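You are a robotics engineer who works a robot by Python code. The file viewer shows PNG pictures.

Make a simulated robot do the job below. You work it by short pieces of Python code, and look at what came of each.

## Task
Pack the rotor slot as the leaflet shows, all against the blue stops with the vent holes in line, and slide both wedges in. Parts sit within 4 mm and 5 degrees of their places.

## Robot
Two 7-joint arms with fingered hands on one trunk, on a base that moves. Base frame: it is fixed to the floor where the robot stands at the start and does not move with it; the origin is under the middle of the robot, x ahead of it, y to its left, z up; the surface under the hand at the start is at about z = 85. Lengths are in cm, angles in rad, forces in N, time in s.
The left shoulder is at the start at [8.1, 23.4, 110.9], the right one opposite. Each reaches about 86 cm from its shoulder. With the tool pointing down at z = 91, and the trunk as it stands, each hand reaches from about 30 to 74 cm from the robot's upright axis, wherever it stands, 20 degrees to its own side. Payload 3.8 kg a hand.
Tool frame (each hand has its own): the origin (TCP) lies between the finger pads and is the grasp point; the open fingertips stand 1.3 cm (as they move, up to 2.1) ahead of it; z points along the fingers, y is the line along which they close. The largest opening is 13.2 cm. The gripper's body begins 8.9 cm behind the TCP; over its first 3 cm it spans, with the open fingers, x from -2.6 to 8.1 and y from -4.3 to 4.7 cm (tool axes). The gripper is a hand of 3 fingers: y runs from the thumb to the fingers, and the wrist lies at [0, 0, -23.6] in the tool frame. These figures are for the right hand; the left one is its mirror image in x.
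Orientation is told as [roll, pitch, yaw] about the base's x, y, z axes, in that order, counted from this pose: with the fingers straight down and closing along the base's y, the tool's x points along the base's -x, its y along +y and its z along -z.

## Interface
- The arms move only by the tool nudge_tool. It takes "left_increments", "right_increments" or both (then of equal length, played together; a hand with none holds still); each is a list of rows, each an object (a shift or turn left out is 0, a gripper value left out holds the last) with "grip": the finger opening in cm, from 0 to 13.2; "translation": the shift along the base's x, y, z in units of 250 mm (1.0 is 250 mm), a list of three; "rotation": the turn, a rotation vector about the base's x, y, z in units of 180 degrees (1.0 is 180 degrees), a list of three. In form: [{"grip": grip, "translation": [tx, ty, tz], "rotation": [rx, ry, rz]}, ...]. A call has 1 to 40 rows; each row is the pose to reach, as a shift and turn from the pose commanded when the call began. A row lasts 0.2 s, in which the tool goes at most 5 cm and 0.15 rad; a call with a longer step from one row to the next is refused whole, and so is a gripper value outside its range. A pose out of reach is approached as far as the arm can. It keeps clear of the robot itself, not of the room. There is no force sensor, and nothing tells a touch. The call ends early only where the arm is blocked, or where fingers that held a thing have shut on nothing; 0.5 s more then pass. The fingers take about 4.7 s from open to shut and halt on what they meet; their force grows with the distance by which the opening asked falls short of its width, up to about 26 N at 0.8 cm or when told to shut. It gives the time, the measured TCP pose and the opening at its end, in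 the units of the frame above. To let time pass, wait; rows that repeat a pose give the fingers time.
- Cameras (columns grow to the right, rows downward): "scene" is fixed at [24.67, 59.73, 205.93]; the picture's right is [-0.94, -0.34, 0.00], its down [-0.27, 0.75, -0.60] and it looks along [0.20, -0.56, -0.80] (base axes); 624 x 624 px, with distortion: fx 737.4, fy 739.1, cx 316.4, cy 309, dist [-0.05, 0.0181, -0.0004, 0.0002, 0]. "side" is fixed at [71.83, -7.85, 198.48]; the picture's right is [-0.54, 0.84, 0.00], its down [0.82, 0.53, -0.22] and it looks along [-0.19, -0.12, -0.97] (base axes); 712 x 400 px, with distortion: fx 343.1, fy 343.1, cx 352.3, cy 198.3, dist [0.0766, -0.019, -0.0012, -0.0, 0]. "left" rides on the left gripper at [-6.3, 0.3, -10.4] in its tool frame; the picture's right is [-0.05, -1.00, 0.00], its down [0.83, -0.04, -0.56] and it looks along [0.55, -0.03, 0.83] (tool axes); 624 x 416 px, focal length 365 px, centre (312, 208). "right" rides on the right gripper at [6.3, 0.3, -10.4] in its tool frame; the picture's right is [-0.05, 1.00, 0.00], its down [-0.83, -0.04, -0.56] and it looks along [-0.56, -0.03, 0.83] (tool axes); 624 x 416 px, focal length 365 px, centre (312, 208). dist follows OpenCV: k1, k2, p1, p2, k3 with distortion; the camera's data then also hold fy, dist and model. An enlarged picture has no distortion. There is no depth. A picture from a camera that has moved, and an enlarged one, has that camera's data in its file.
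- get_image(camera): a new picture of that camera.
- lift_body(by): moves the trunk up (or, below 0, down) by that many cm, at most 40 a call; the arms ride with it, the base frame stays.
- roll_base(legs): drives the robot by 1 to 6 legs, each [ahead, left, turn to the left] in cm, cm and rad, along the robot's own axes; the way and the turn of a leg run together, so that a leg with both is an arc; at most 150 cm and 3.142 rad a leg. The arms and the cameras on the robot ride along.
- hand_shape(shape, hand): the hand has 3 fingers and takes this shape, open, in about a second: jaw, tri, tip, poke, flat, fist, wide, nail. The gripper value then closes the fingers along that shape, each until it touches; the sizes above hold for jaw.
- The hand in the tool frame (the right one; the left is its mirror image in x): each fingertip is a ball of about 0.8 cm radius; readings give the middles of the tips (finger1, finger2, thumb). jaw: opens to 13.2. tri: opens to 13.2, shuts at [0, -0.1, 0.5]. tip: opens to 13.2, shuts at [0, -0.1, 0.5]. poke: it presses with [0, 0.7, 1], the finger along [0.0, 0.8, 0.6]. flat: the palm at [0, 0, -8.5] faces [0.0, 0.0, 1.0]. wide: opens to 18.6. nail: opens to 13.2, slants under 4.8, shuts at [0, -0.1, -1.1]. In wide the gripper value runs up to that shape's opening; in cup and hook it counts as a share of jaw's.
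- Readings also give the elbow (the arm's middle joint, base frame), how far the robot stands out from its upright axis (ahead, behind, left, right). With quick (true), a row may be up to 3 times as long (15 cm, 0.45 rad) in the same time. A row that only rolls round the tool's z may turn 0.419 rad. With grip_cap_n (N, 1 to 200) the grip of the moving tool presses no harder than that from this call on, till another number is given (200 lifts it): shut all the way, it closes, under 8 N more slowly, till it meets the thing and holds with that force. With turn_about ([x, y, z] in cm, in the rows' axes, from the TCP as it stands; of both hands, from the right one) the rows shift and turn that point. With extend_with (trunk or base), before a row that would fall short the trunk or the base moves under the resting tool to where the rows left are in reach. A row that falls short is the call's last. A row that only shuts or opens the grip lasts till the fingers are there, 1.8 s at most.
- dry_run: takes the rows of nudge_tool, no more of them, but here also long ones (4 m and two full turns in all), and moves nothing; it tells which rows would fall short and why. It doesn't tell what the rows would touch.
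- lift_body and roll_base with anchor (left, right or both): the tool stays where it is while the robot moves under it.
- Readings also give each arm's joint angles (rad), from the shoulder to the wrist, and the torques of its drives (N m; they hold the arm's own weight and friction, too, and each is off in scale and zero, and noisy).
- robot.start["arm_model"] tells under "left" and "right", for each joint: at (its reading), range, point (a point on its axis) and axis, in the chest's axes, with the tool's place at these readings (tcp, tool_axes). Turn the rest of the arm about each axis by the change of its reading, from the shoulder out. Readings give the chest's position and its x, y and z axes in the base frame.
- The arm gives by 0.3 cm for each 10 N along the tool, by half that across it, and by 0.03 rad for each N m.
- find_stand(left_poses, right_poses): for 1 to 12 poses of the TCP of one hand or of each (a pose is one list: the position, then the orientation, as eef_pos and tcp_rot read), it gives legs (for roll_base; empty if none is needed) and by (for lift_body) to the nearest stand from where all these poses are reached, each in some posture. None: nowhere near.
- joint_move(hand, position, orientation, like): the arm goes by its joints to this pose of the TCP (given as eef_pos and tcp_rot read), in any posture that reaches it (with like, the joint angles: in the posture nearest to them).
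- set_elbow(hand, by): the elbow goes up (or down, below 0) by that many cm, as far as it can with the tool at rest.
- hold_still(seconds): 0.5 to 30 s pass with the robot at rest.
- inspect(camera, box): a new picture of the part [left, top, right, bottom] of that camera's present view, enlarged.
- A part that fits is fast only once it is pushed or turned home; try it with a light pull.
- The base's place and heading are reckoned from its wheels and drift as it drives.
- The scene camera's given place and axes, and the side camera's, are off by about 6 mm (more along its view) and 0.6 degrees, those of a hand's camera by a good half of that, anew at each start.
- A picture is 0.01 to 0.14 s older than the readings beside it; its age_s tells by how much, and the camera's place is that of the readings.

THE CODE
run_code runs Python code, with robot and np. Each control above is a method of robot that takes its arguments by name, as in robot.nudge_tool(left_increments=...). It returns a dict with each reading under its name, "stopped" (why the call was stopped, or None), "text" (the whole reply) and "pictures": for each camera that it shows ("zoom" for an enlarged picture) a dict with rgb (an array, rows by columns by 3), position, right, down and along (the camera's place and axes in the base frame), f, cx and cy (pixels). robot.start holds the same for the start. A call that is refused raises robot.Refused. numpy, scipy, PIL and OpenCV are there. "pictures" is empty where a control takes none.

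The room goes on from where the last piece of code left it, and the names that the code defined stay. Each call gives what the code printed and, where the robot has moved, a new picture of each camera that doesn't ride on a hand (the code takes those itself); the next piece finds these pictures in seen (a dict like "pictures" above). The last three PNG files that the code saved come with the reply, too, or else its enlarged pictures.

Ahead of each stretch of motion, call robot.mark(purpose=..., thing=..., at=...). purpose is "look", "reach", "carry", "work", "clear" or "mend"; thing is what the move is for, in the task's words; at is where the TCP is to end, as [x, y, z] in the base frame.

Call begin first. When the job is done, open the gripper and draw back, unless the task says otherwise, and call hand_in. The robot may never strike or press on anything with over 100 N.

Request:
begin()

```text
The code runs in /workdir/runs/start0.
time_s: 0.0
left_eef_pos: [43.92, -0.67, 98.66]
left_tcp_rot: [0.0, 0.0, -0.001]
left_gripper_width: 13.18
left_shape: jaw
left_fingertips: [[-1.2, 7.39, 0.5], [1.17, 7.37, 0.52], [0.0, -7.48, 0.42]]
left_joint angles: [2.131, 0.726, -1.213, 1.737, -1.328, 1.682, -0.065]
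left_joint torques: [17.0, 2.68, 6.38, -1.81, -0.09, -0.07, 0.08]
left_elbow: [39.34, 28.89, 118.59]
right_eef_pos: [29.52, -32.49, 109.49]
right_tcp_rot: [0.0, 0.0, 0.0]
right_gripper_width: 13.18
right_shape: jaw
right_fingertips: [[1.22, 7.39, 0.44], [-1.22, 7.4, 0.45], [-0.01, -7.52, 0.35]]
right_joint angles: [0.721, 1.916, 0.452, 2.166, -0.852, 1.932, 2.541]
right_joint torques: [3.59, 8.66, 4.42, -4.06, -0.1, 0.07, -0.1]
right_elbow: [12.1, -53.5, 120.9]
trunk travel left (down, up): [-39.7, 8.5]
robot x, y, heading: [-0.04, -0.26, -0.001]
stands out: [52.7, 28.0, 34.2, 61.0]
chest position: [3.45, -0.03, 109.69]
chest axes: [[0.9119, 0.0, -0.4103], [0.0, 1.0, 0.0], [0.4103, 0.0, 0.9119]]
at 0 s; pictures: scene, side
```

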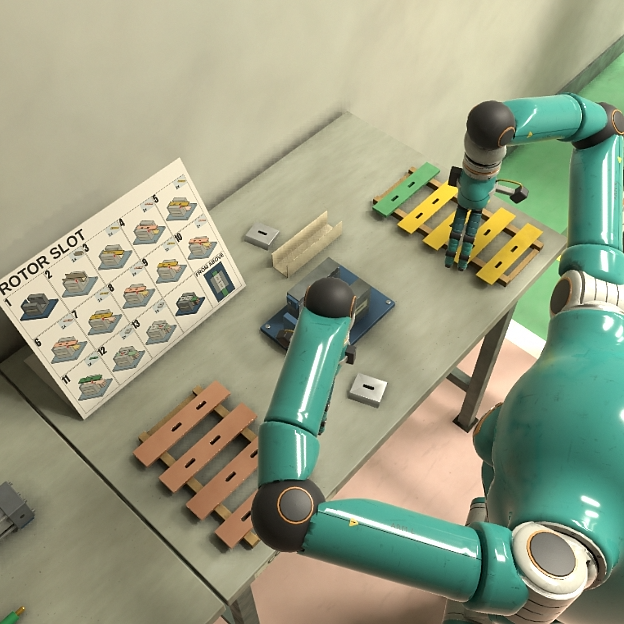

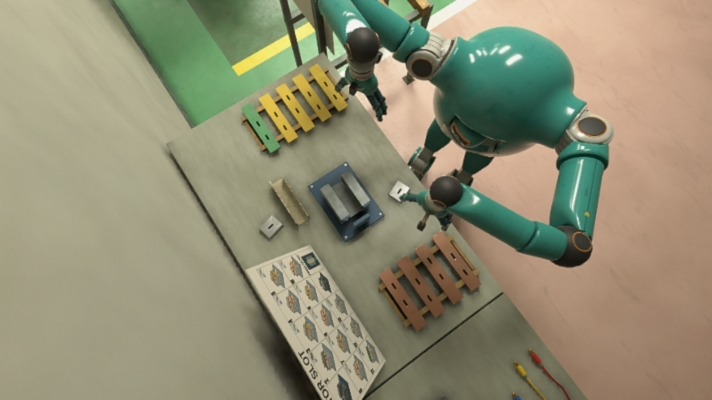

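```python
from PIL import Image
def save(p,name): Image.fromarray(np.asarray(p['rgb']).astype(np.uint8)).save(name)
print(robot.start.keys())
r=robot.inspect(camera='scene',box=[0,150,260,420]); save(r['pictures']['zoom'],'a.png'); print(r['text'])
r=robot.inspect(camera='side',box=[240,140,420,260]); save(r['pictures']['zoom'],'b.png'); print(r['text'])
r=robot.get_image(camera='left'); print(r['text']); save(r['pictures']['left'],'c.png')
```

```text
dict_keys(['stopped', 'text', 'time_s', 'left_eef_pos', 'left_tcp_rot', 'left_gripper_width', 'left_shape', 'left_fingertips', 'left_joint angles', 'left_joint torques', 'left_elbow', 'right_eef_pos', 'right_tcp_rot', 'right_gripper_width', 'right_shape', 'right_fingertips', 'right_joint angles', 'right_joint torques', 'right_elbow', 'trunk travel left (down, up)', 'robot x, y, heading', 'stands out', 'chest position', 'chest axes', 'pictures', 'arm_model'])
2.29 times; it has an f, cx and cy of its own
3.32 times; it has an f, cx and cy of its own
taken
at 0 s; pictures: a.png, b.png, c.png
```

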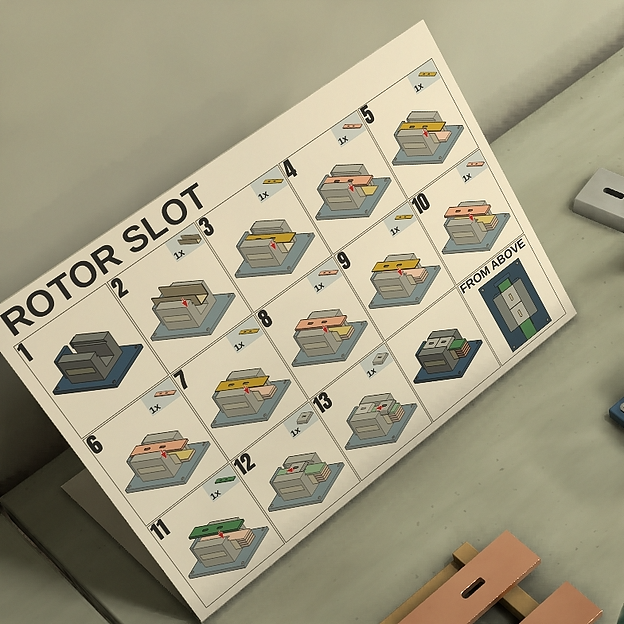

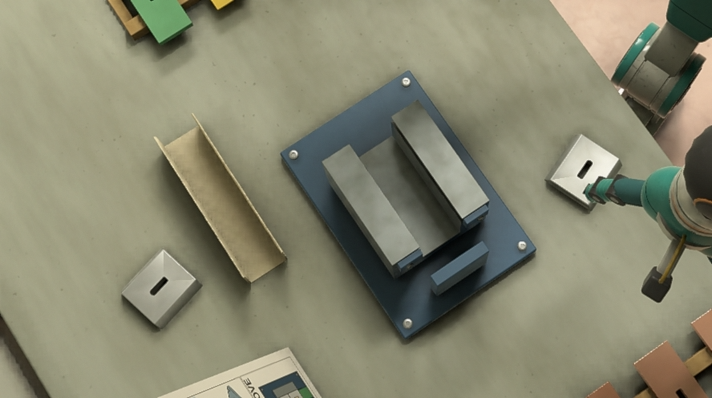

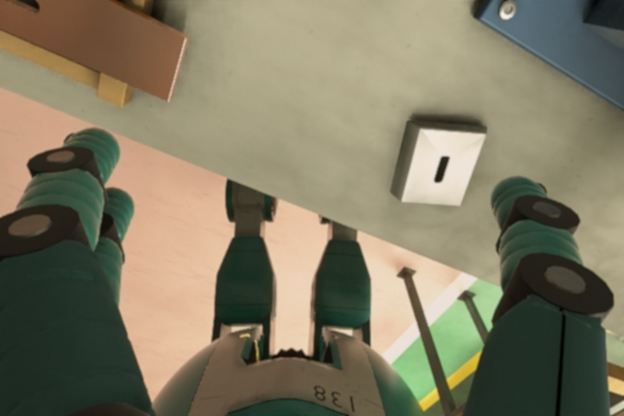

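```python
def zoom(cam,box,name=None):
    r=robot.inspect(camera=cam,box=box); p=r['pictures']['zoom']
    if name: save(p,name)
    return p
zoom('scene',[0,245,105,350],'a.png');zoom('scene',[80,195,185,300],'b.png');zoom('scene',[130,165,235,270],'c.png')
```

```text
at 0 s; pictures: a.png, b.png, c.png
```

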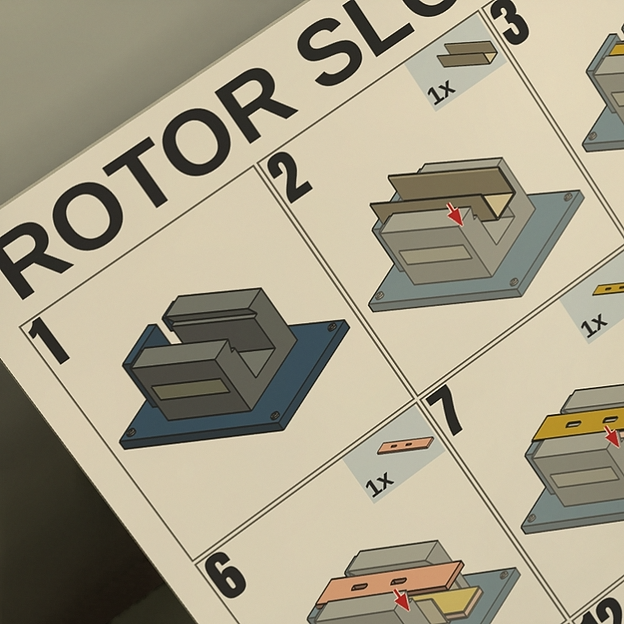

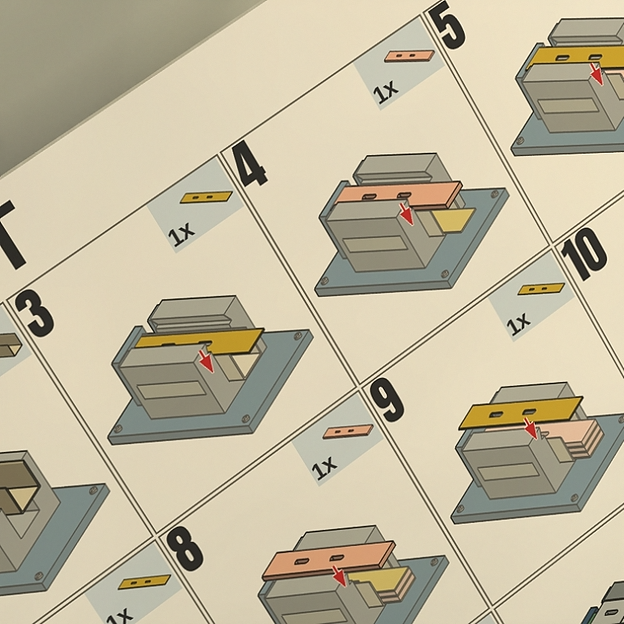

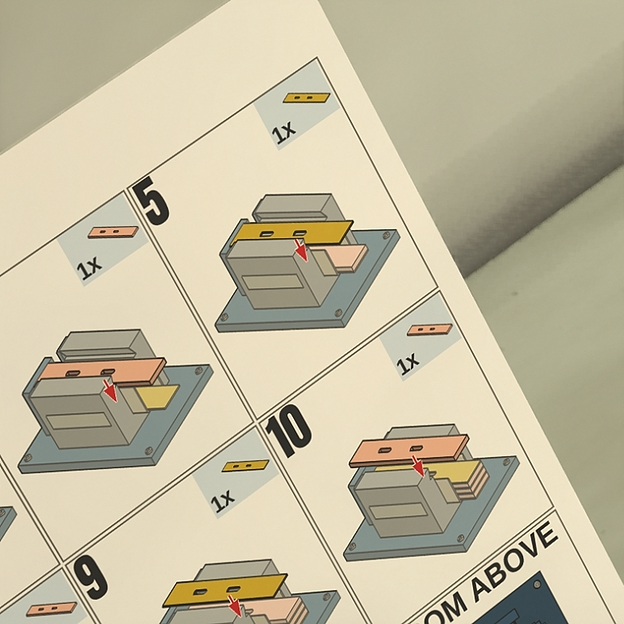

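```python
zoom('scene',[40,305,145,410],'a.png');zoom('scene',[100,280,205,385],'b.png');zoom('scene',[150,230,255,335],'c.png')
```

```text
at 0 s; pictures: a.png, b.png, c.png
```

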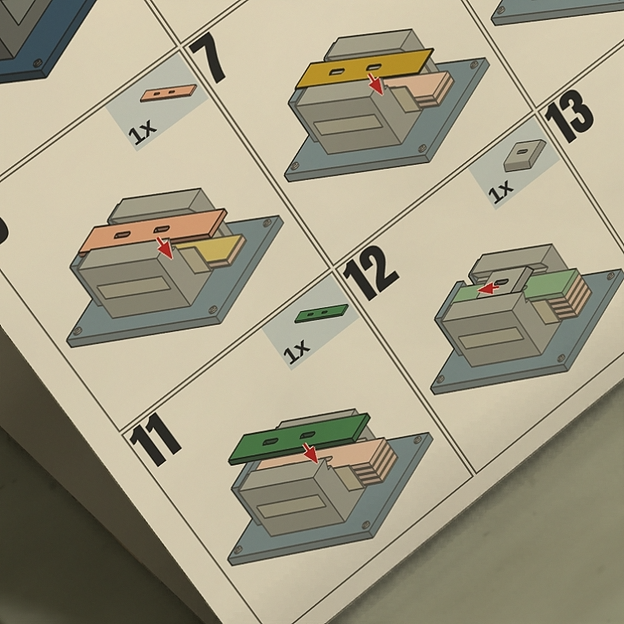

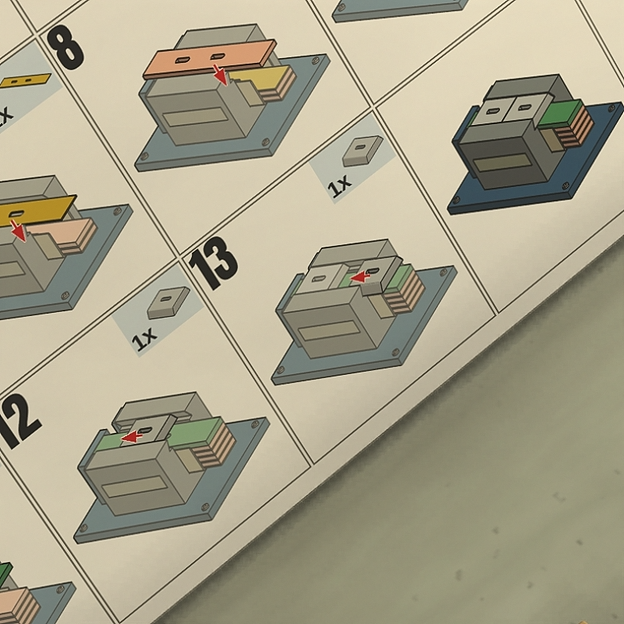

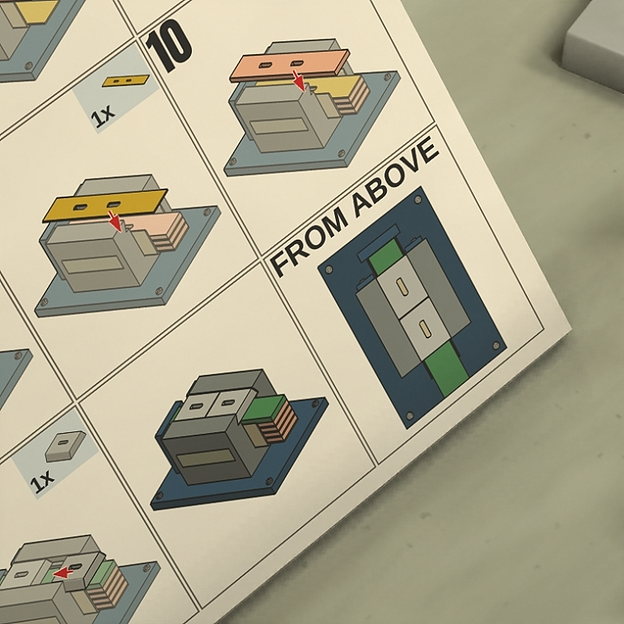

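```python
Z={}
Z['yel']=zoom('side',[215,55,395,160],'a.png');Z['cop']=zoom('side',[335,225,535,340],'b.png');Z['fix']=zoom('side',[280,160,420,245],'c.png')
for k,p in Z.items(): print(k,{a:b for a,b in p.items() if a!='rgb'})
print({k:{a:b for a,b in p.items() if a!='rgb'} for k,p in robot.start['pictures'].items()})
print(robot.start['arm_model'])
```

```text
yel {'position': array([ 71.83,  -7.85, 198.48]), 'right': array([-0.5396,  0.8419,  0.    ]), 'down': array([ 0.8206,  0.526 , -0.2237]), 'along': array([-0.1883, -0.1207, -0.9747]), 'f': 1319.4, 'cx': 534.7, 'cy': 542.7, 'age_s': 0.019}
cop {'position': array([ 71.83,  -7.85, 198.48]), 'right': array([-0.5396,  0.8419,  0.    ]), 'down': array([ 0.8206,  0.526 , -0.2237]), 'along': array([-0.1883, -0.1207, -0.9747]), 'f': 1198.5, 'cx': 73.2, 'cy': -92.1, 'age_s': 0.019}
fix {'position': array([ 71.83,  -7.85, 198.48]), 'right': array([-0.5396,  0.8419,  0.    ]), 'down': array([ 0.8206,  0.526 , -0.2237]), 'along': array([-0.1883, -0.1207, -0.9747]), 'f': 1607.8, 'cx': 366.4, 'cy': 179.0, 'age_s': 0.019}
{'scene': {'position': array([ 24.67,  59.73, 205.93]), 'right': array([-0.9405, -0.3399,  0.    ]), 'down': array([-0.2728,  0.7548, -0.5965]), 'along': array([ 0.2027, -0.561 , -0.8026]), 'f': 737.4, 'cx': 316.4, 'cy': 309.0, 'fy': 739.1, 'dist': array([-0.05  ,  0.0181, -0.0004,  0.0002,  0.    ]), 'model': 'radial', 'age_s': 0.039}, 'right': {'position': array([ 23.11, -32.23, 119.77]), 'right': array([5.160e-02, 9.987e-01, 4.000e-04]), 'down': array([ 0.8296, -0.043 ,  0.5566]), 'along': array([ 0.5559, -0.0284, -0.8308]), 'f': 365.2, 'cx': 312.0, 'cy': 208.0, 'age_s': 0.017}, 'left': {'position': array([ 50.3 ,  -0.28, 109.19]), 'right': array([ 5.210e-02, -9.986e-01, -1.000e-04]), 'down': array([-0.8305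, -0.0434,  0.5554]), 'along': array([-0.5546, -0.0289, -0.8316]), 'f': 365.2, 'cx': 312.0, 'cy': 208.0, 'age_s': 0.015}, 'side': {'position': array([ 71.83,  -7.85, 198.48]), 'right': array([-0.5396,  0.8419,  0.    ]), 'down': array([ 0.8206,  0.526 , -0.2237]), 'along': array([-0.1883, -0.1207, -0.9747]), 'f': 343.1, 'cx': 352.3, 'cy': 198.3, 'fy': 343.1, 'dist': array([ 0.0766, -0.019 , -0.0012, -0.    ,  0.    ]), 'model': 'radial', 'age_s': 0.019}}
{'left': {'at': [2.13035, 0.72693, -1.2137, 1.7373, -1.32889, 1.68215, -0.06458], 'range': [[-1.15192, 2.96706], [-0.40143, 2.56563], [-2.56563, 2.56563], [0.03491, 2.51327], [-2.86234, 2.86234], [-2.00713, 2.00713], [-3.00197, 3.00197]], 'point': [[2.0, 17.39, 0.0], [3.73, 23.37, 2.98], [11.19, 25.81, 8.63], [29.02, 28.67, 22.48], [31.47, 19.49, 25.51], [31.74, -0.58, 28.1], [34.0, -0.58, 23.08]], 'axis': [[0.0, -0.9553, -0.2955], [-0.5308, -0.2505, 0.8097], [-0.7715, -0.2527, -0.5839], [0.6199, -0.092, -0.7792], [-0.0134, 0.9917, -0.1278], [0.9102, 0.065, 0.4091], [-0.41, -0.0001, 0.9121]], 'slides': [False, False, False, False, False, False, False], 'tcp': [41.43, -0.58, 6.54], 'tool_axes': [[-0.9121, -0.0006, -0.41], [-0.0005, 1.0, -0.0001], [0.41, 0.0001, -0.9121]]}, 'right': {'at': [0.72134, 1.91602, 0.45221, 2.16683, -0.85224, 1.93225, 2.54085], 'range': [[-1.15192, 2.96706], [-0.40143, 2.56563], [-2.56563, 2.56563], [0.03491, 2.51327], [-2.86234, 2.86234], [-2.00713, 2.00713], [-3.00197, 3.00197]], 'point': [[2.0, -17.39, 0.0], [3.35, -24.14, 0.49], [3.06, -33.27, 3.65], [3.53, -53.72, 13.64], [7.31, -48.21, 21.03], [14.13, -32.6, 31.96], [16.39, -32.6, 26.95]], 'axis': [[0.0, -0.9553, 0.2955], [-0.7509, -0.1951, -0.6309], [-0.0299, -0.9443, 0.3277], [-0.9215, 0.153, 0.3569], [0.3372, 0.7712, 0.54], [-0.7516, 0.5659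, -0.3389], [0.411, 0.0, -0.9116]], 'slides': [False, False, False, False, False, False, False], 'tcp': [23.85, -32.6, 10.42], 'tool_axes': [[-0.9116, 0.0008, -0.411], [0.0007, 1.0, 0.0003], [0.411, 0.0, -0.9116]]}}
at 0 s; pictures: a.png, b.png, c.png
```

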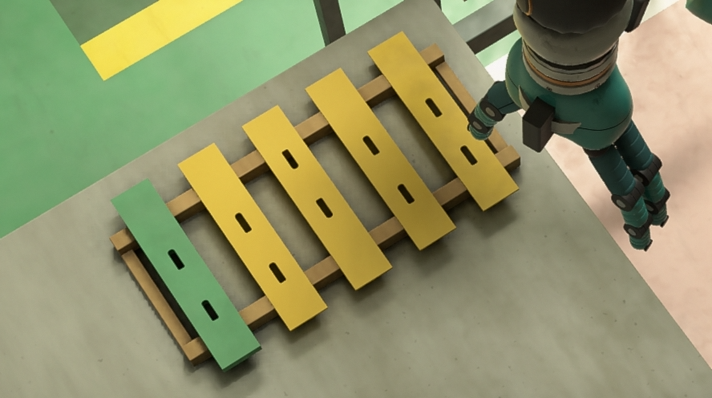

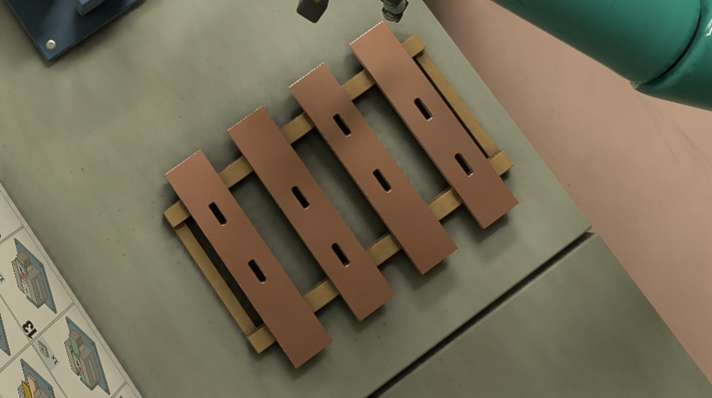

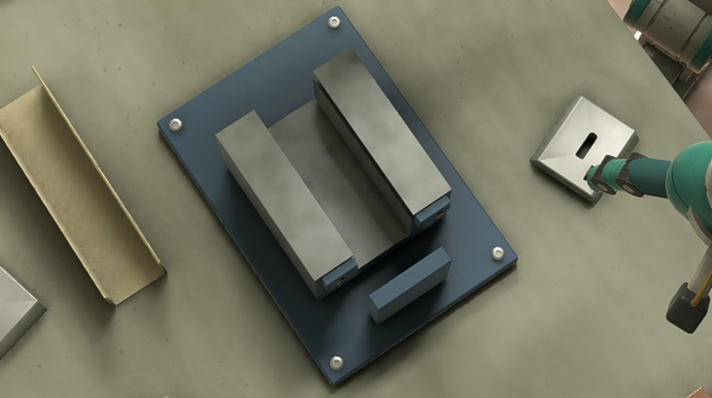

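```python
Z['s_yel']=zoom('scene',[365,140,555,310],'a.png');Z['s_cop']=zoom('scene',[120,370,300,560],'b.png');Z['s_fix']=zoom('scene',[235,200,405,370],'c.png')
```

```text
at 0 s; pictures: a.png, b.png, c.png
```

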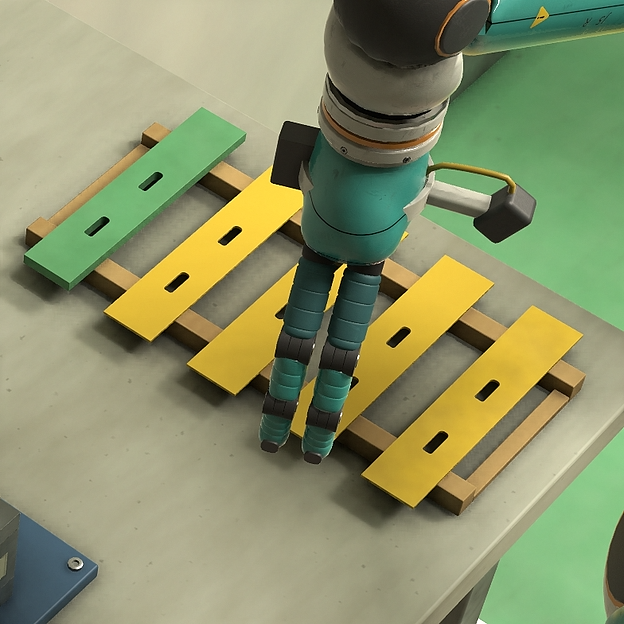

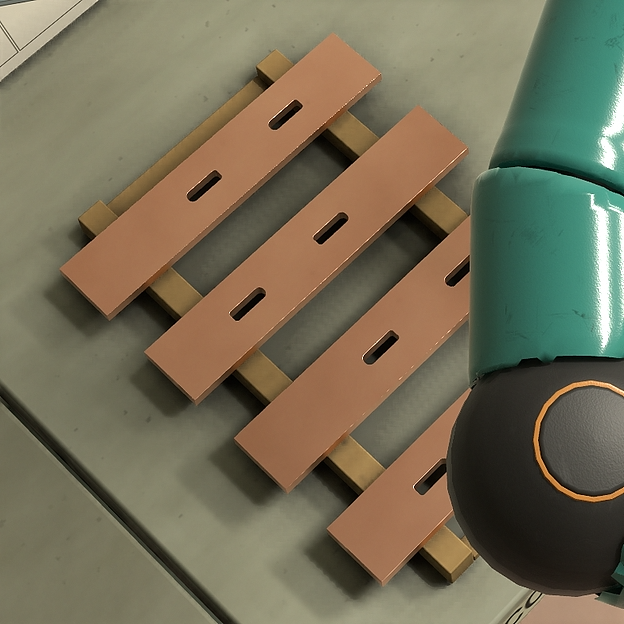

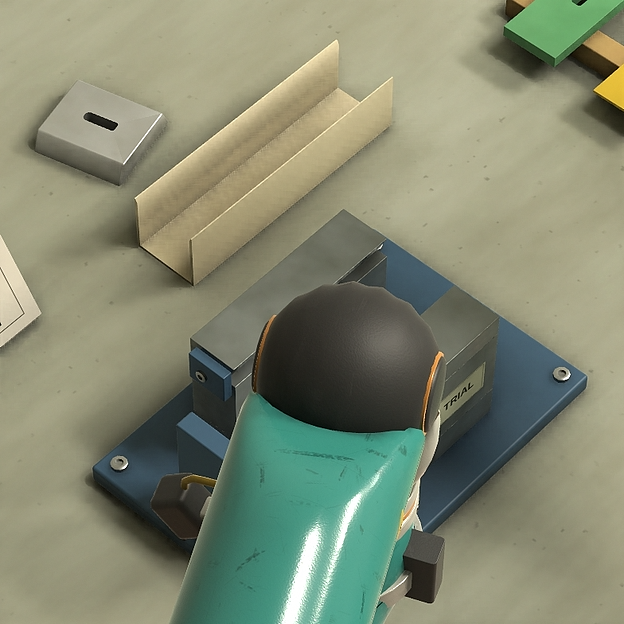

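```python
Z['s_lin']=zoom('scene',[240,195,344,299],'a.png');Z['s_w']=zoom('scene',[320,320,424,424],'b.png');Z['lin']=zoom('side',[225,175,344,242],'c.png')
for k in ['s_lin','s_w','lin']: print(k,Z[k]['rgb'].shape,{a:b for a,b in Z[k].items() if a in('f','cx','cy')})
```

```text
s_lin (624, 624, 3) {'f': 4418.6, 'cx': 458.6, 'cy': 683.0}
s_w (624, 624, 3) {'f': 4415.1, 'cx': -21.8, 'cy': -65.3}
lin (398, 712, 3) {'f': 2037.6, 'cx': 754.8, 'cy': 138.2}
at 0 s; pictures: a.png, b.png, c.png
```

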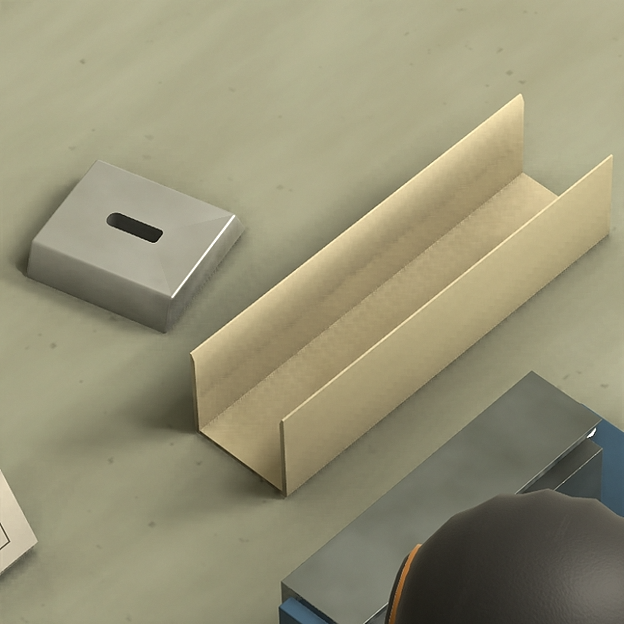

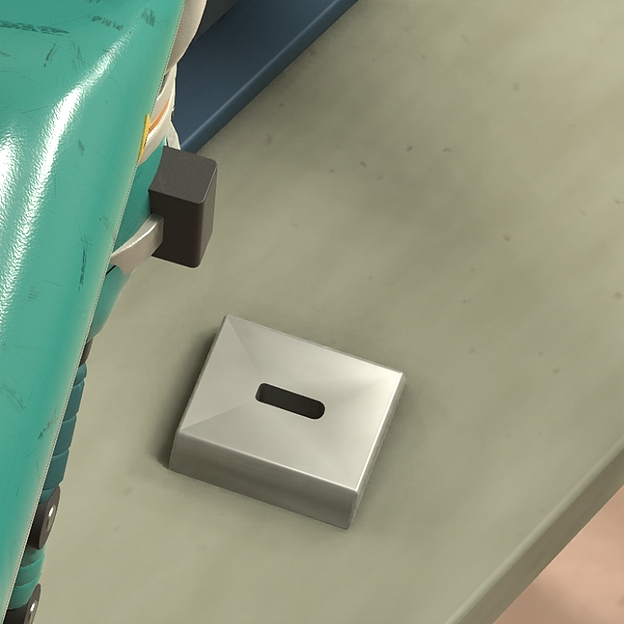

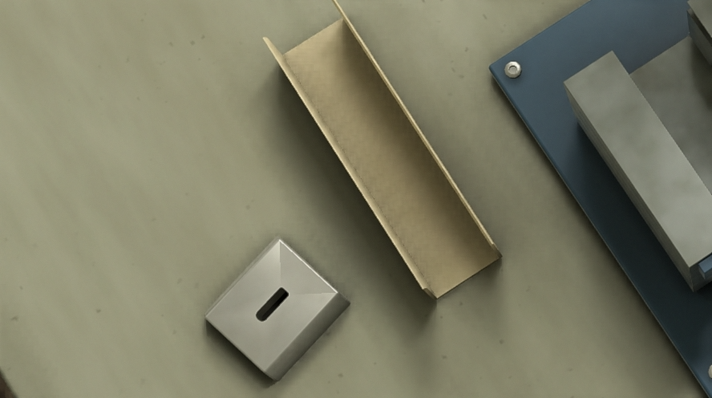

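```python
save(robot.start['pictures']['right'],'a.png'); Z['l_w']=zoom('left',[360,100,540,220],'b.png'); Z['l_f']=zoom('left',[444,0,624,120],'c.png')
```

```text
at 0 s; pictures: a.png, b.png, c.png
```

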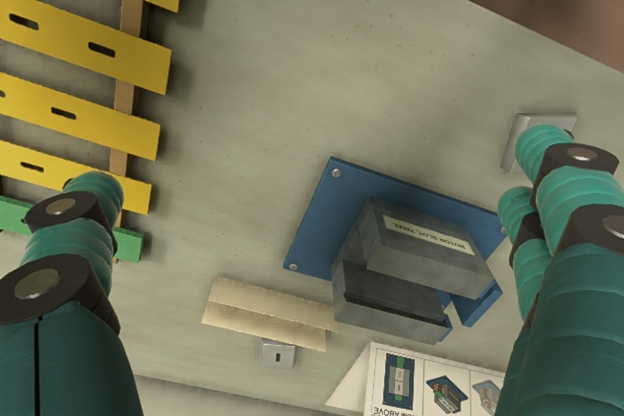

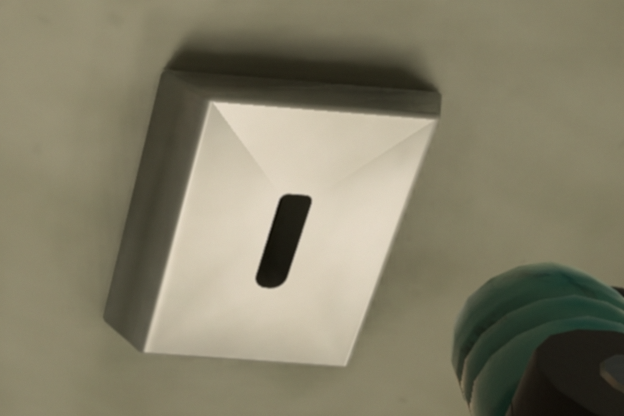

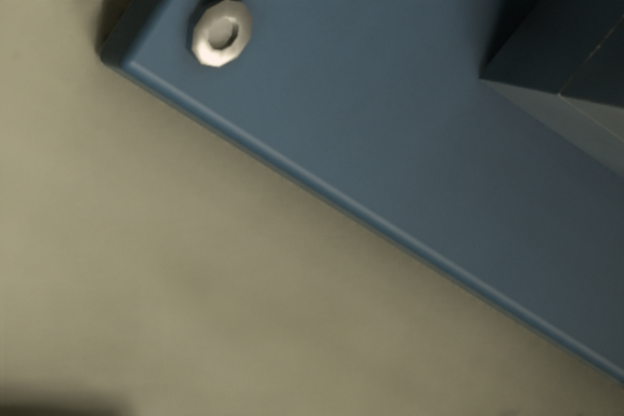

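```python
Z['r_fix']=zoom('right',[275,145,575,345],'a.png'); Z['r_fix2']=zoom('right',[310,225,475,335],'b.png'); Z['r_lin']=zoom('right',[185,265,350,375],'c.png')
for k in ['r_fix','r_fix2','r_lin','l_w','l_f']: print(k,Z[k]['rgb'].shape,{a:b for a,b in Z[k].items() if a!='rgb'})
```

```text
r_fix (416, 624, 3) {'position': array([ 23.11, -32.23, 119.77]), 'right': array([5.160e-02, 9.987e-01, 4.000e-04]), 'down': array([ 0.8296, -0.043 ,  0.5566]), 'along': array([ 0.5559, -0.0284, -0.8308]), 'f': 759.7, 'cx': 77.0, 'cy': 131.0, 'age_s': 0.017}
r_fix2 (416, 624, 3) {'position': array([ 23.11, -32.23, 119.77]), 'right': array([5.160e-02, 9.987e-01, 4.000e-04]), 'down': array([ 0.8296, -0.043 ,  0.5566]), 'along': array([ 0.5559, -0.0284, -0.8308]), 'f': 1381.2, 'cx': 7.6, 'cy': -64.3, 'age_s': 0.017}
r_lin (416, 624, 3) {'position': array([ 23.11, -32.23, 119.77]), 'right': array([5.160e-02, 9.987e-01, 4.000e-04]), 'down': array([ 0.8296, -0.043 ,  0.5566]), 'along': array([ 0.5559, -0.0284, -0.8308]), 'f': 1381.2, 'cx': 480.3, 'cy': -215.6, 'age_s': 0.017}
l_w (416, 624, 3) {'position': array([ 50.3 ,  -0.28, 109.19]), 'right': array([ 5.210e-02, -9.986e-01, -1.000e-04]), 'down': array([-0.8305, -0.0434,  0.5554]), 'along': array([-0.5546, -0.0289, -0.8316]), 'f': 1266.1, 'cx': -166.4, 'cy': 374.4, 'age_s': 0.015}
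l_f (416, 624, 3) {'position': array([ 50.3 ,  -0.28, 109.19]), 'right': array([ 5.210e-02, -9.986e-01, -1.000e-04]), 'down': array([-0.8305, -0.0434,  0.5554]), 'along': array([-0.5546, -0.0289, -0.8316]), 'f': 1266.1, 'cx': -457.6, 'cy': 721.1, 'age_s': 0.015}
at 0 s; pictures: a.png, b.png, c.png
```

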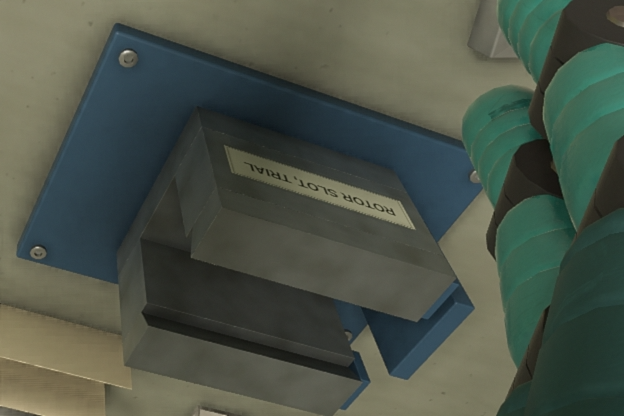

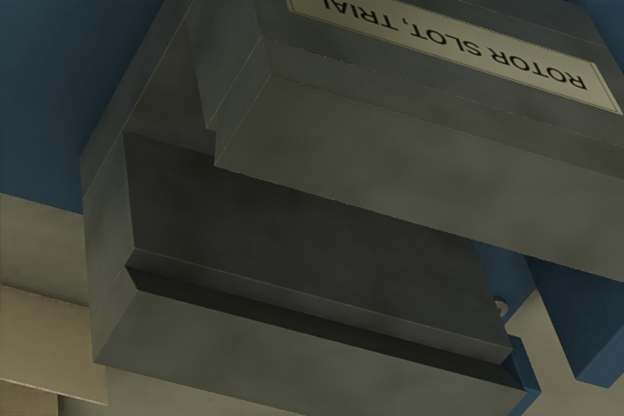

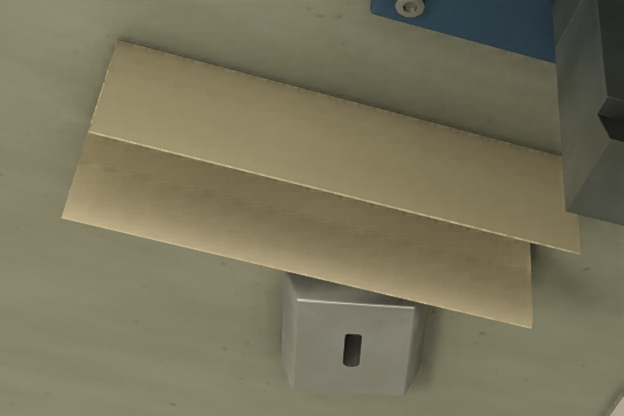

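```python
from scipy.spatial.transform import Rotation as Rot
from scipy.optimize import least_squares
np.set_printoptions(precision=2,suppress=True,linewidth=160)
CAM={'yel':'side','cop':'side','fix':'side','lin':'side','s_yel':'scene','s_cop':'scene','s_fix':'scene','s_lin':'scene','s_w':'scene','l_w':'left','l_f':'left','r_fix':'right','r_fix2':'right','r_lin':'right'}
Z['r0']=robot.start['pictures']['right'];CAM['r0']='right'
Z['l0']=robot.start['pictures']['left'];CAM['l0']='left'
COR={c:np.zeros(6) for c in ['side','scene','left','right']}
def camRT(k,cor=None):
    p=Z[k]; c=(cor or COR)[CAM[k]]
    R=np.stack([p['right'],p['down'],p['along']],1).astype(float)
    U,_,Vt=np.linalg.svd(R); R=U@Vt
    return R@Rot.from_rotvec(c[3:]).as_matrix(), np.array(p['position'])+R@c[:3]
def proj(k,X,cor=None):
    R,t=camRT(k,cor); p=Z[k]; q=(np.asarray(X,float)-t)@R
    return np.stack([p['f']*q[...,0]/q[...,2]+p['cx'],p['f']*q[...,1]/q[...,2]+p['cy']],-1)
def ray(k,u,v,cor=None):
    R,t=camRT(k,cor); p=Z[k]; d=R@np.array([(u-p['cx'])/p['f'],(v-p['cy'])/p['f'],1]); return t,d/np.linalg.norm(d)
def onz(k,u,v,z):
    t,d=ray(k,u,v); return t+d*(z-t[2])/d[2]
def tri(obs):
    A=np.zeros((3,3));b=np.zeros(3)
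    for k,u,v in obs:
        t,d=ray(k,u,v); M=np.eye(3)-np.outer(d,d); A+=M;b+=M@t
    return np.linalg.solve(A,b)
OBS={
'scrA':[('fix',334,22),('r_fix',128,59),('s_fix',562,374)],
'scrB':[('fix',176,125),('r_fix',38,252),('lin',513,69.5)],
'scrC':[('fix',336,363),('s_fix',119,464)],
'scrD':[('fix',497,254),('l_f',222,33)],
'w1a':[('s_w',227,317),('l_w',437,119),('fix',534,158)],
'w1b':[('s_w',403,374),('l_w',347,365),('fix',582,97)],
'w1c':[('s_w',357,490),('l_w',144,351),('fix',635,132)],
'w1d':[('s_w',180,429),('l_w',211,101)],
'w1h':[('s_w',290,401),('l_w',283.5,242),('fix',586.5,145.5)],
'w2h':[('s_lin',135,227.5),('lin',272.5,304),('r_lin',352.5,350)],
'w2a':[('s_lin',235,213),('lin',279,238),('r_lin',297,299)],
'w2b':[('s_lin',170,298),('lin',338,290),('r_lin',415,307)],
'linFT-':[('s_lin',521,94),('lin',264,37),('r_lin',62,217)],
'linFT+':[('s_lin',190,353),('lin',423,289),('r_lin',532,328)],
'linNT-':[('s_lin',612,155),('fix',33,66),('r_lin',89,131)],
'linNT+':[('s_lin',283,421),('lin',494,246),('r_lin',580,253)],
'linNB-':[('s_lin',609,235),('r_lin',117,40)],
'linNB+':[('s_lin',286,497),('lin',502,257)],
'cFO-':[('s_lin',532,371),('fix',216,134),('r_fix2',94,361),('s_fix',345,209)],
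'cFI-':[('s_lin',603,419),('fix',253,110),('r_fix2',137,290)],
'cFO+':[('s_lin',281,582),('fix',313,283),('s_fix',190,339)],
'cFI+':[('fix',353,257),('r_fix2',526,391)],
'cNI-':[('fix',313,71),('r_fix2',215,165),('s_fix',455,286)],
'cNO-':[('fix',352,47),('r_fix2',271,73),('s_fix',500,316)],
'cNI+':[('fix',413,216),('r_fix',418,321)],
'cNO+':[('fix',451,190),('r_fix',456,278)],
'floorF-':[('fix',268,127),('r_fix2',124,131)],
'stopF-':[('fix',369,295),('r_fix',391,376),('s_fix',192,411)],
'y1h+':[('yel',469,155),('s_yel',436,441.5)],
'y1h-':[('yel',433.5,107.5),('s_yel',487,390.5)],
'y2h-':[('yel',371,145),('s_yel',398,337),('r0',24,21)],
'y4h+':[('yel',277.5,272),('s_yel',177,282.5),('r0',31.5,167)],
'y4h-':[('yel',243,222.5),('s_yel',229,235.5)],
'gh+':[('yel',210,310),('s_yel',97,226.5)],
'gh-':[('yel',176,259),('s_yel',151,181.5)],
'c4h-':[('cop',218,213),('s_cop',286,114.5)],
'c4h+':[('cop',257,271),('s_cop',204.5,186)],
'c3h-':[('cop',301,196.5),('s_cop',331,228)],
'c3h+':[('cop',340,253.5),('s_cop',248,303.5)],
'c2h+':[('cop',382,180),('s_cop',381,347)],
'c1N-':[('cop',383,21),('l0',168,100)],
'c1F-':[('cop',349,44),('l0',185,38)],
}
EXTRA=[]
def bundle(verbose=True):
    names=list(OBS); cams=list(COR)
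    x0=np.concatenate([np.concatenate([COR[c] for c in cams])]+[tri(OBS[n]) for n in names])
    def res(x):
        cor={c:x[6*i:6*i+6] for i,c in enumerate(cams)}; P=x[24:].reshape(-1,3); r=[]
        RT={k:camRT(k,cor) for k in set(o[0] for n in names for o in OBS[n])}
        for n,X in zip(names,P):
            for k,u,v in OBS[n]:
                R,t=RT[k];p=Z[k];q=(X-t)@R
                s=np.hypot(0.8,0.03*p['f']/q[2])
                r+=[(p['f']*q[0]/q[2]+p['cx']-u)/s,(p['f']*q[1]/q[2]+p['cy']-v)/s]
        for c in cams:
            s=1 if c in('side','scene') else 0.55
            r+=list(cor[c][:3]/(np.array([.35,.35,.6])*s))+list(cor[c][3:]/(0.006*s))
        for f in EXTRA: r+=list(f(cor,dict(zip(names,P))))
        return np.array(r)
    s=least_squares(res,x0,loss='soft_l1',f_scale=2)
    for i,c in enumerate(cams): COR[c]=s.x[6*i:6*i+6]
    P=dict(zip(names,s.x[24:].reshape(-1,3)))
    if verbose:
        for n in names: print(n,P[n],[ (k,round(float(np.linalg.norm(proj(k,P[n])-[u,v])),1)) for k,u,v in OBS[n]])
    for c in cams: print(c,COR[c][:3],np.degrees(COR[c][3:]))
    return P
P=bundle()
```

```text
scrA [ 40.94 -30.53  86.46] [('fix', 0.7), ('r_fix', 0.8), ('s_fix', 1.1)]
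scrB [ 53.67 -35.96  86.37] [('fix', 0.2), ('r_fix', 0.2), ('lin', 0.3)]
scrC [ 61.84 -16.82  86.24] [('fix', 0.2), ('s_fix', 0.2)]
scrD [ 49.11 -11.44  86.22] [('fix', 0.3), ('l_f', 0.3)]
w1a [ 41.66 -12.67  86.05] [('s_w', 2.6), ('l_w', 2.0), ('fix', 3.2)]
w1b [ 35.89 -12.4   86.18] [('s_w', 0.6), ('l_w', 1.2), ('fix', 0.9)]
w1c [36.08 -7.83 86.29] [('s_w', 1.0), ('l_w', 0.6), ('fix', 1.2)]
w1d [41.86 -8.05 86.35] [('s_w', 0.9), ('l_w', 1.0)]
w1h [ 38.92 -10.19  86.34] [('s_w', 0.2), ('l_w', 0.4), ('fix', 0.4)]
w2h [ 72.04 -39.61  86.37] [('s_lin', 0.5), ('lin', 0.3), ('r_lin', 0.3)]
w2a [ 68.84 -41.49  86.3 ] [('s_lin', 0.9), ('lin', 0.4), ('r_lin', 1.1)]
w2b [ 69.55 -36.94  86.28] [('s_lin', 1.6), ('lin', 2.4), ('r_lin', 0.2)]
linFT- [ 60.09 -48.01  89.19] [('s_lin', 0.2), ('lin', 0.5), ('r_lin', 0.6)]
linFT+ [ 66.93 -32.42  89.17] [('s_lin', 0.4), ('lin', 0.4), ('r_lin', 0.5)]
linNT- [ 56.03 -46.25  89.17] [('s_lin', 0.1), ('fix', 0.2), ('r_lin', 0.2)]
linNT+ [ 62.83 -30.63  89.14] [('s_lin', 1.2), ('lin', 2.2), ('r_lin', 0.7)]
linNB- [ 56.01 -46.22  85.04] [('s_lin', 1.7), ('r_lin', 1.4)]
linNB+ [ 62.84 -30.67  84.96] [('s_lin', 0.3), ('lin', 0.3)]
cFO- [ 54.03 -31.29  94.46] [('s_lin', 1.1), ('fix', 0.5), ('r_fix2', 0.7), ('s_fix', 0.8)]
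cFI- [ 51.24 -30.12  94.44] [('s_lin', 0.7), ('fix', 0.9), ('r_fix2', 0.6)]
cFO+ [ 58.85 -20.39  94.23] [('s_lin', 1.0), ('fix', 1.3), ('s_fix', 0.5)]
cFI+ [ 56.06 -19.08  94.3 ] [('fix', 0.3), ('r_fix2', 0.3)]
cNI- [ 46.81 -28.21  94.47] [('fix', 0.7), ('r_fix2', 0.5), ('s_fix', 0.7)]
cNO- [ 43.95 -27.    94.48] [('fix', 0.5), ('r_fix2', 0.3), ('s_fix', 0.2)]
cNI+ [ 51.58 -17.18  94.38] [('fix', 0.4), ('r_fix', 0.3)]
cNO+ [ 48.74 -16.02  94.41] [('fix', 0.1), ('r_fix', 0.0)]
floorF- [ 50.72 -30.    88.75] [('fix', 3.2), ('r_fix2', 1.7)]
stopF- [ 57.44 -16.91  92.95] [('fix', 0.2), ('r_fix', 0.0), ('s_fix', 0.2)]
y1h+ [ 21.64 -47.5   86.75] [('yel', 0.2), ('s_yel', 0.2)]
y1h- [ 19.3  -53.08  86.64] [('yel', 0.1), ('s_yel', 0.1)]
y2h- [ 25.76 -55.75  86.67] [('yel', 0.8), ('s_yel', 0.4), ('r0', 1.1)]
y4h+ [ 40.89 -56.77  85.57] [('yel', 6.1), ('s_yel', 3.5), ('r0', 59.2)]
y4h- [ 38.71 -61.28  86.69] [('yel', 0.3), ('s_yel', 0.2)]
gh+ [ 47.47 -58.52  87.24] [('yel', 0.1), ('s_yel', 0.0)]
gh- [ 45.1  -64.09  87.2 ] [('yel', 0.1), ('s_yel', 0.0)]
c4h- [66.44  4.2  87.35] [('cop', 0.0), ('s_cop', 0.0)]
c4h+ [68.83  9.72 87.27] [('cop', 0.2), ('s_cop', 0.2)]
c3h- [61.18  9.77 87.38] [('cop', 0.5), ('s_cop', 0.4)]
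c3h+ [63.58 15.24 87.26] [('cop', 0.6), ('s_cop', 0.4)]
c2h+ [55.92 15.2  87.34] [('cop', 0.1), ('s_cop', 0.1)]
c1N- [43.26  8.15 87.33] [('cop', 0.4), ('l0', 0.3)]
c1F- [46.92  6.48 87.82] [('cop', 0.0), ('l0', 0.0)]
side [ 0.1  -0.3  -0.24] [ 0.21 -0.08 -0.11]
scene [-0.25 -0.02  0.4 ] [-0.04  0.4   0.39]
left [ 0.02 -0.05 -0.51] [ 0.05  0.01 -0.05]
right [ 0.03 -0.17  0.06] [ 0.07  0.11 -0.24]
at 0 s; pictures: none, as the robot has not moved
```

```python
OBS['y4h+']=OBS['y4h+'][:2]; OBS['y4h-'].append(('r0',31.5,167)); del OBS['c1F-']
P=bundle(False)
def frame():
    global C0,TH,U,V
    C0=(P['scrA']+P['scrB']+P['scrC']+P['scrD'])/4; C0[2]=0
    d=P['scrD']-P['scrA']+P['scrC']-P['scrB']; TH=np.arctan2(d[1],d[0])-np.pi/2
    V=np.array([np.cos(TH),np.sin(TH),0]);U=np.array([-np.sin(TH),np.cos(TH),0])
frame();print(C0,np.degrees(TH))
def toT(X): X=np.asarray(X,float)-C0; return np.stack([X@V,X@U,X[...,2]],-1)
def toB(t): t=np.asarray(t,float); return C0+t[...,0:1]*V+t[...,1:2]*U+t[...,2:3]*np.array([0,0,1.])
for n in P: print(n,toT(P[n]))
print('copper c4',[toT(onz('s_cop',u,v,87.3)) for u,v in [(333,33),(382,75),(109,314),(59,269)]])
print('y1',[toT(onz('s_yel',u,v,86.7)) for u,v in [(533,305),(583,335),(414,505),(361,473)]])
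print('green',[toT(onz('s_yel',u,v,87.2)) for u,v in [(203,107),(246,133),(68,282),(23,254)]])
print('edge',[toT(onz('yel',u,v,85)) for u,v in [(700,345),(560,166),(0,238),(340,40)]],toT(onz('cop',590,228,85)))
print('leaflet',[toT(onz('r0',u,v,85)) for u,v in [(372,342),(326,404)]])
Z['s_c4']=zoom('scene',[125,420,229,524],'a.png');Z['s_g']=zoom('scene',[365,155,469,259],'b.png');Z['s_stop']=zoom('scene',[250,255,354,359],'c.png')
for k in ['s_c4','s_g','s_stop']: CAM[k]='scene'
```

```text
side [ 0.07 -0.34 -0.26] [ 0.18 -0.07 -0.12]
scene [-0.25  0.05  0.41] [-0.01  0.4   0.37]
left [ 0.01 -0.06 -0.52] [ 0.05  0.01 -0.05]
right [ 0.02 -0.16  0.02] [ 0.1   0.13 -0.22]
[ 51.41 -23.68   0.  ] -23.13332700303762
scrA [ -6.92 -10.4   86.44]
scrB [  6.92 -10.4   86.34]
scrC [ 6.91 10.43 86.22]
scrD [-6.91 10.37 86.21]
w1a [-13.28   6.31  86.04]
w1b [-18.69   4.29  86.17]
w1c [-20.31   8.57  86.29]
w1d [-14.91  10.64  86.34]
w1h [-16.78   7.52  86.33]
w2h [25.26 -6.53 86.34]
w2a [23.06 -9.52 86.28]
w2b [21.92 -5.06 86.26]
linFT- [ 17.58 -18.96  89.16]
linFT+ [17.73 -1.93 89.15]
linNT- [ 13.15 -18.94  89.13]
linNT+ [13.26 -1.89 89.12]
linNB- [ 13.14 -18.93  84.99]
linNB+ [13.27 -1.92 84.95]
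cFO- [ 5.42 -5.95 94.44]
cFI- [ 2.39 -5.98 94.43]
cFO+ [ 5.57  5.97 94.21]
cFI+ [ 2.48  6.08 94.3 ]
cNI- [-2.43 -5.96 94.45]
cNO- [-5.54 -5.97 94.46]
cNI+ [-2.39  6.06 94.38]
cNO+ [-5.46  6.01 94.42]
floorF- [ 1.87 -6.07 88.73]
stopF- [ 2.9   8.62 92.95]
y1h+ [-18.   -33.57  86.77]
y1h- [-17.96 -39.61  86.66]
y2h- [-10.97 -39.59  86.64]
y4h+ [  3.04 -33.57  86.67]
y4h- [  3.11 -39.59  86.66]
gh+ [ 10.08 -33.55  87.26]
gh- [ 10.09 -39.6   87.23]
c4h- [ 2.88 31.56 87.32]
c4h+ [ 2.91 37.58 87.25]
c3h- [-4.15 34.62 87.36]
c3h+ [-4.1  40.59 87.24]
c2h+ [-11.12  37.54  87.32]
c1N- [-19.99  26.09  87.32]
copper c4 [array([ 4.85, 26.15, 87.3 ]), array([ 0.77, 26.16, 87.3 ]), array([ 0.87, 46.  , 87.3 ]), array([ 4.86, 46.13, 87.3 ])]
y1 [array([-15.99, -48.17,  86.7 ]), array([-19.97, -48.1 ,  86.7 ]), array([-19.92, -28.31,  86.7 ]), array([-15.93, -28.2 ,  86.7 ])]
green [array([ 12.08, -48.22,  87.2 ]), array([  8.16, -48.13,  87.2 ]), array([  8.25, -28.16,  87.2 ]), array([ 12.19, -28.12,  87.2 ])]
edge [array([-25.43,  -6.51,  85.  ]), array([-24.98, -28.63,  85.  ]), array([ 22.62, -51.9 ,  85.  ]), array([-14.87, -51.74,  85.  ])] [-24.8   51.97  85.  ]
leaflet [array([18.56,  6.08, 85.  ]), array([37.3 ,  6.05, 85.  ])]
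at 0 s; pictures: a.png, b.png, c.png
```

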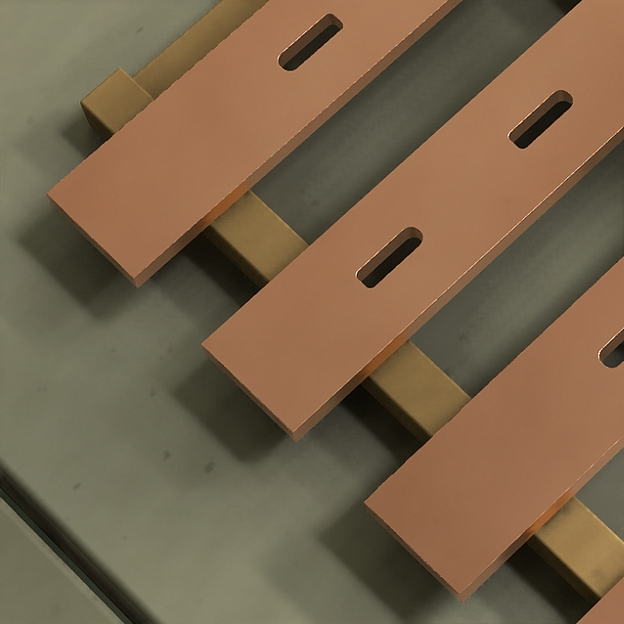

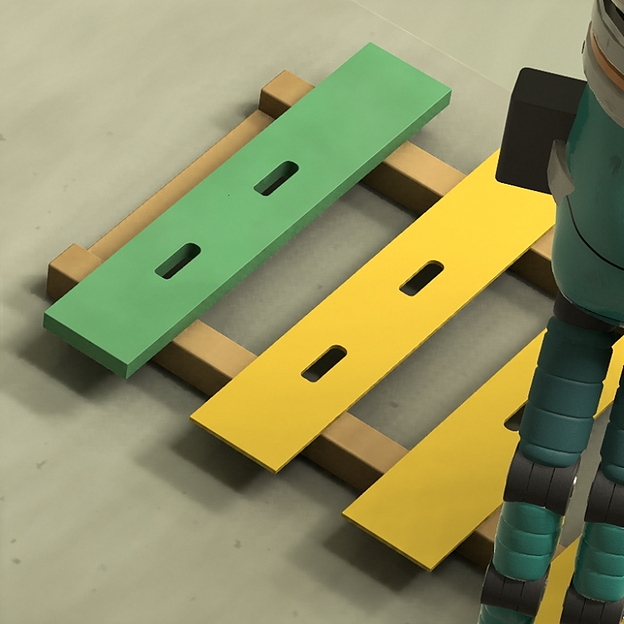

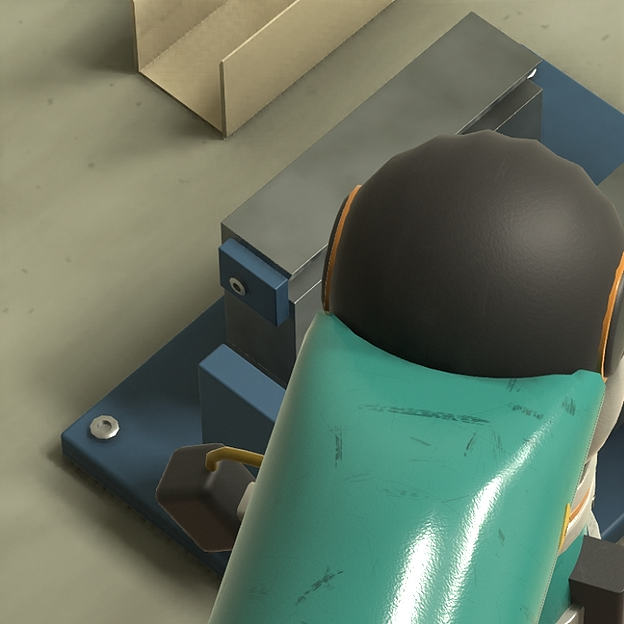

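```python
print('batten c',[toT(onz('s_c4',u,v,86.5)) for u,v in [(121,68),(81,101),(112,129),(152,96),(307,241),(267,281)]])
print('batten c-',[toT(onz('s_cop',u,v,86.5)) for u,v in [(276,49),(256,66)]])
print('batten y',[toT(onz('s_g',u,v,86.5)) for u,v in [(285,70),(261,90),(75,244),(48,264)]])
print('green thick',toT(onz('s_g',127,363,87.25)),proj('s_g',onz('s_g',127,363,87.25)-[0,0,0.8]))
def pose(a,b,z,yaw): return list(map(float,toB([a,b,z])))+[0,0,float((np.radians(yaw)+TH+np.pi)%(2*np.pi)-np.pi)]
Lp=[pose(0,-19,90,-90),pose(0,-10.5,98,-90),pose(-18,31,88,-90),pose(3,41,88,90),pose(-11,41,88,90)]
Rp=[pose(0,-19,90,90),pose(0,-10.5,98,90),pose(-18,-42,88,90),pose(10,-42,88,90),pose(-4,-34,88,-90),pose(15.4,-17,88,90)]
W=[pose(25.2,-6.5,87,104),pose(-16.8,7.5,87,110),pose(0,3,95,180)]
for l,r in [(Lp,Rp),(Lp,Rp+W),(None,W[:1]),(Lp[:2],None),(None,Rp)]:
    kw={}
    if l: kw['left_poses']=l
    if r: kw['right_poses']=r
    print(robot.find_stand(**kw)['text'])
```

```text
batten c [array([ 6.86, 41.84, 86.5 ]), array([ 6.89, 43.36, 86.5 ]), array([ 5.48, 43.32, 86.5 ]), array([ 5.44, 41.81, 86.5 ]), array([-1.57, 41.77, 86.5 ]), array([-1.67, 43.4 , 86.5 ])]
batten c- [array([ 6.9 , 28.82, 86.5 ]), array([ 6.9 , 30.35, 86.5 ])]
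batten y [array([ 14.04, -45.28,  86.5 ]), array([ 14.03, -43.74,  86.5 ]), array([ 13.98, -32.26,  86.5 ]), array([ 14.05, -30.74,  86.5 ])]
green thick [  8.16 -28.17  87.25] [125.32 378.04]
legs: [[7.5, -7.5, 0.0], [0.0, 0.0, -0.262]]
by: 0.0
legs: None
by: None
legs: [[22.5, 7.5, 0.0]]
by: 0.0
legs: [[7.5, -22.5, 0.0]]
by: 0.0
legs: [[7.5, -7.5, 0.0]]
by: 0.0
at 0 s; pictures: scene, side
```

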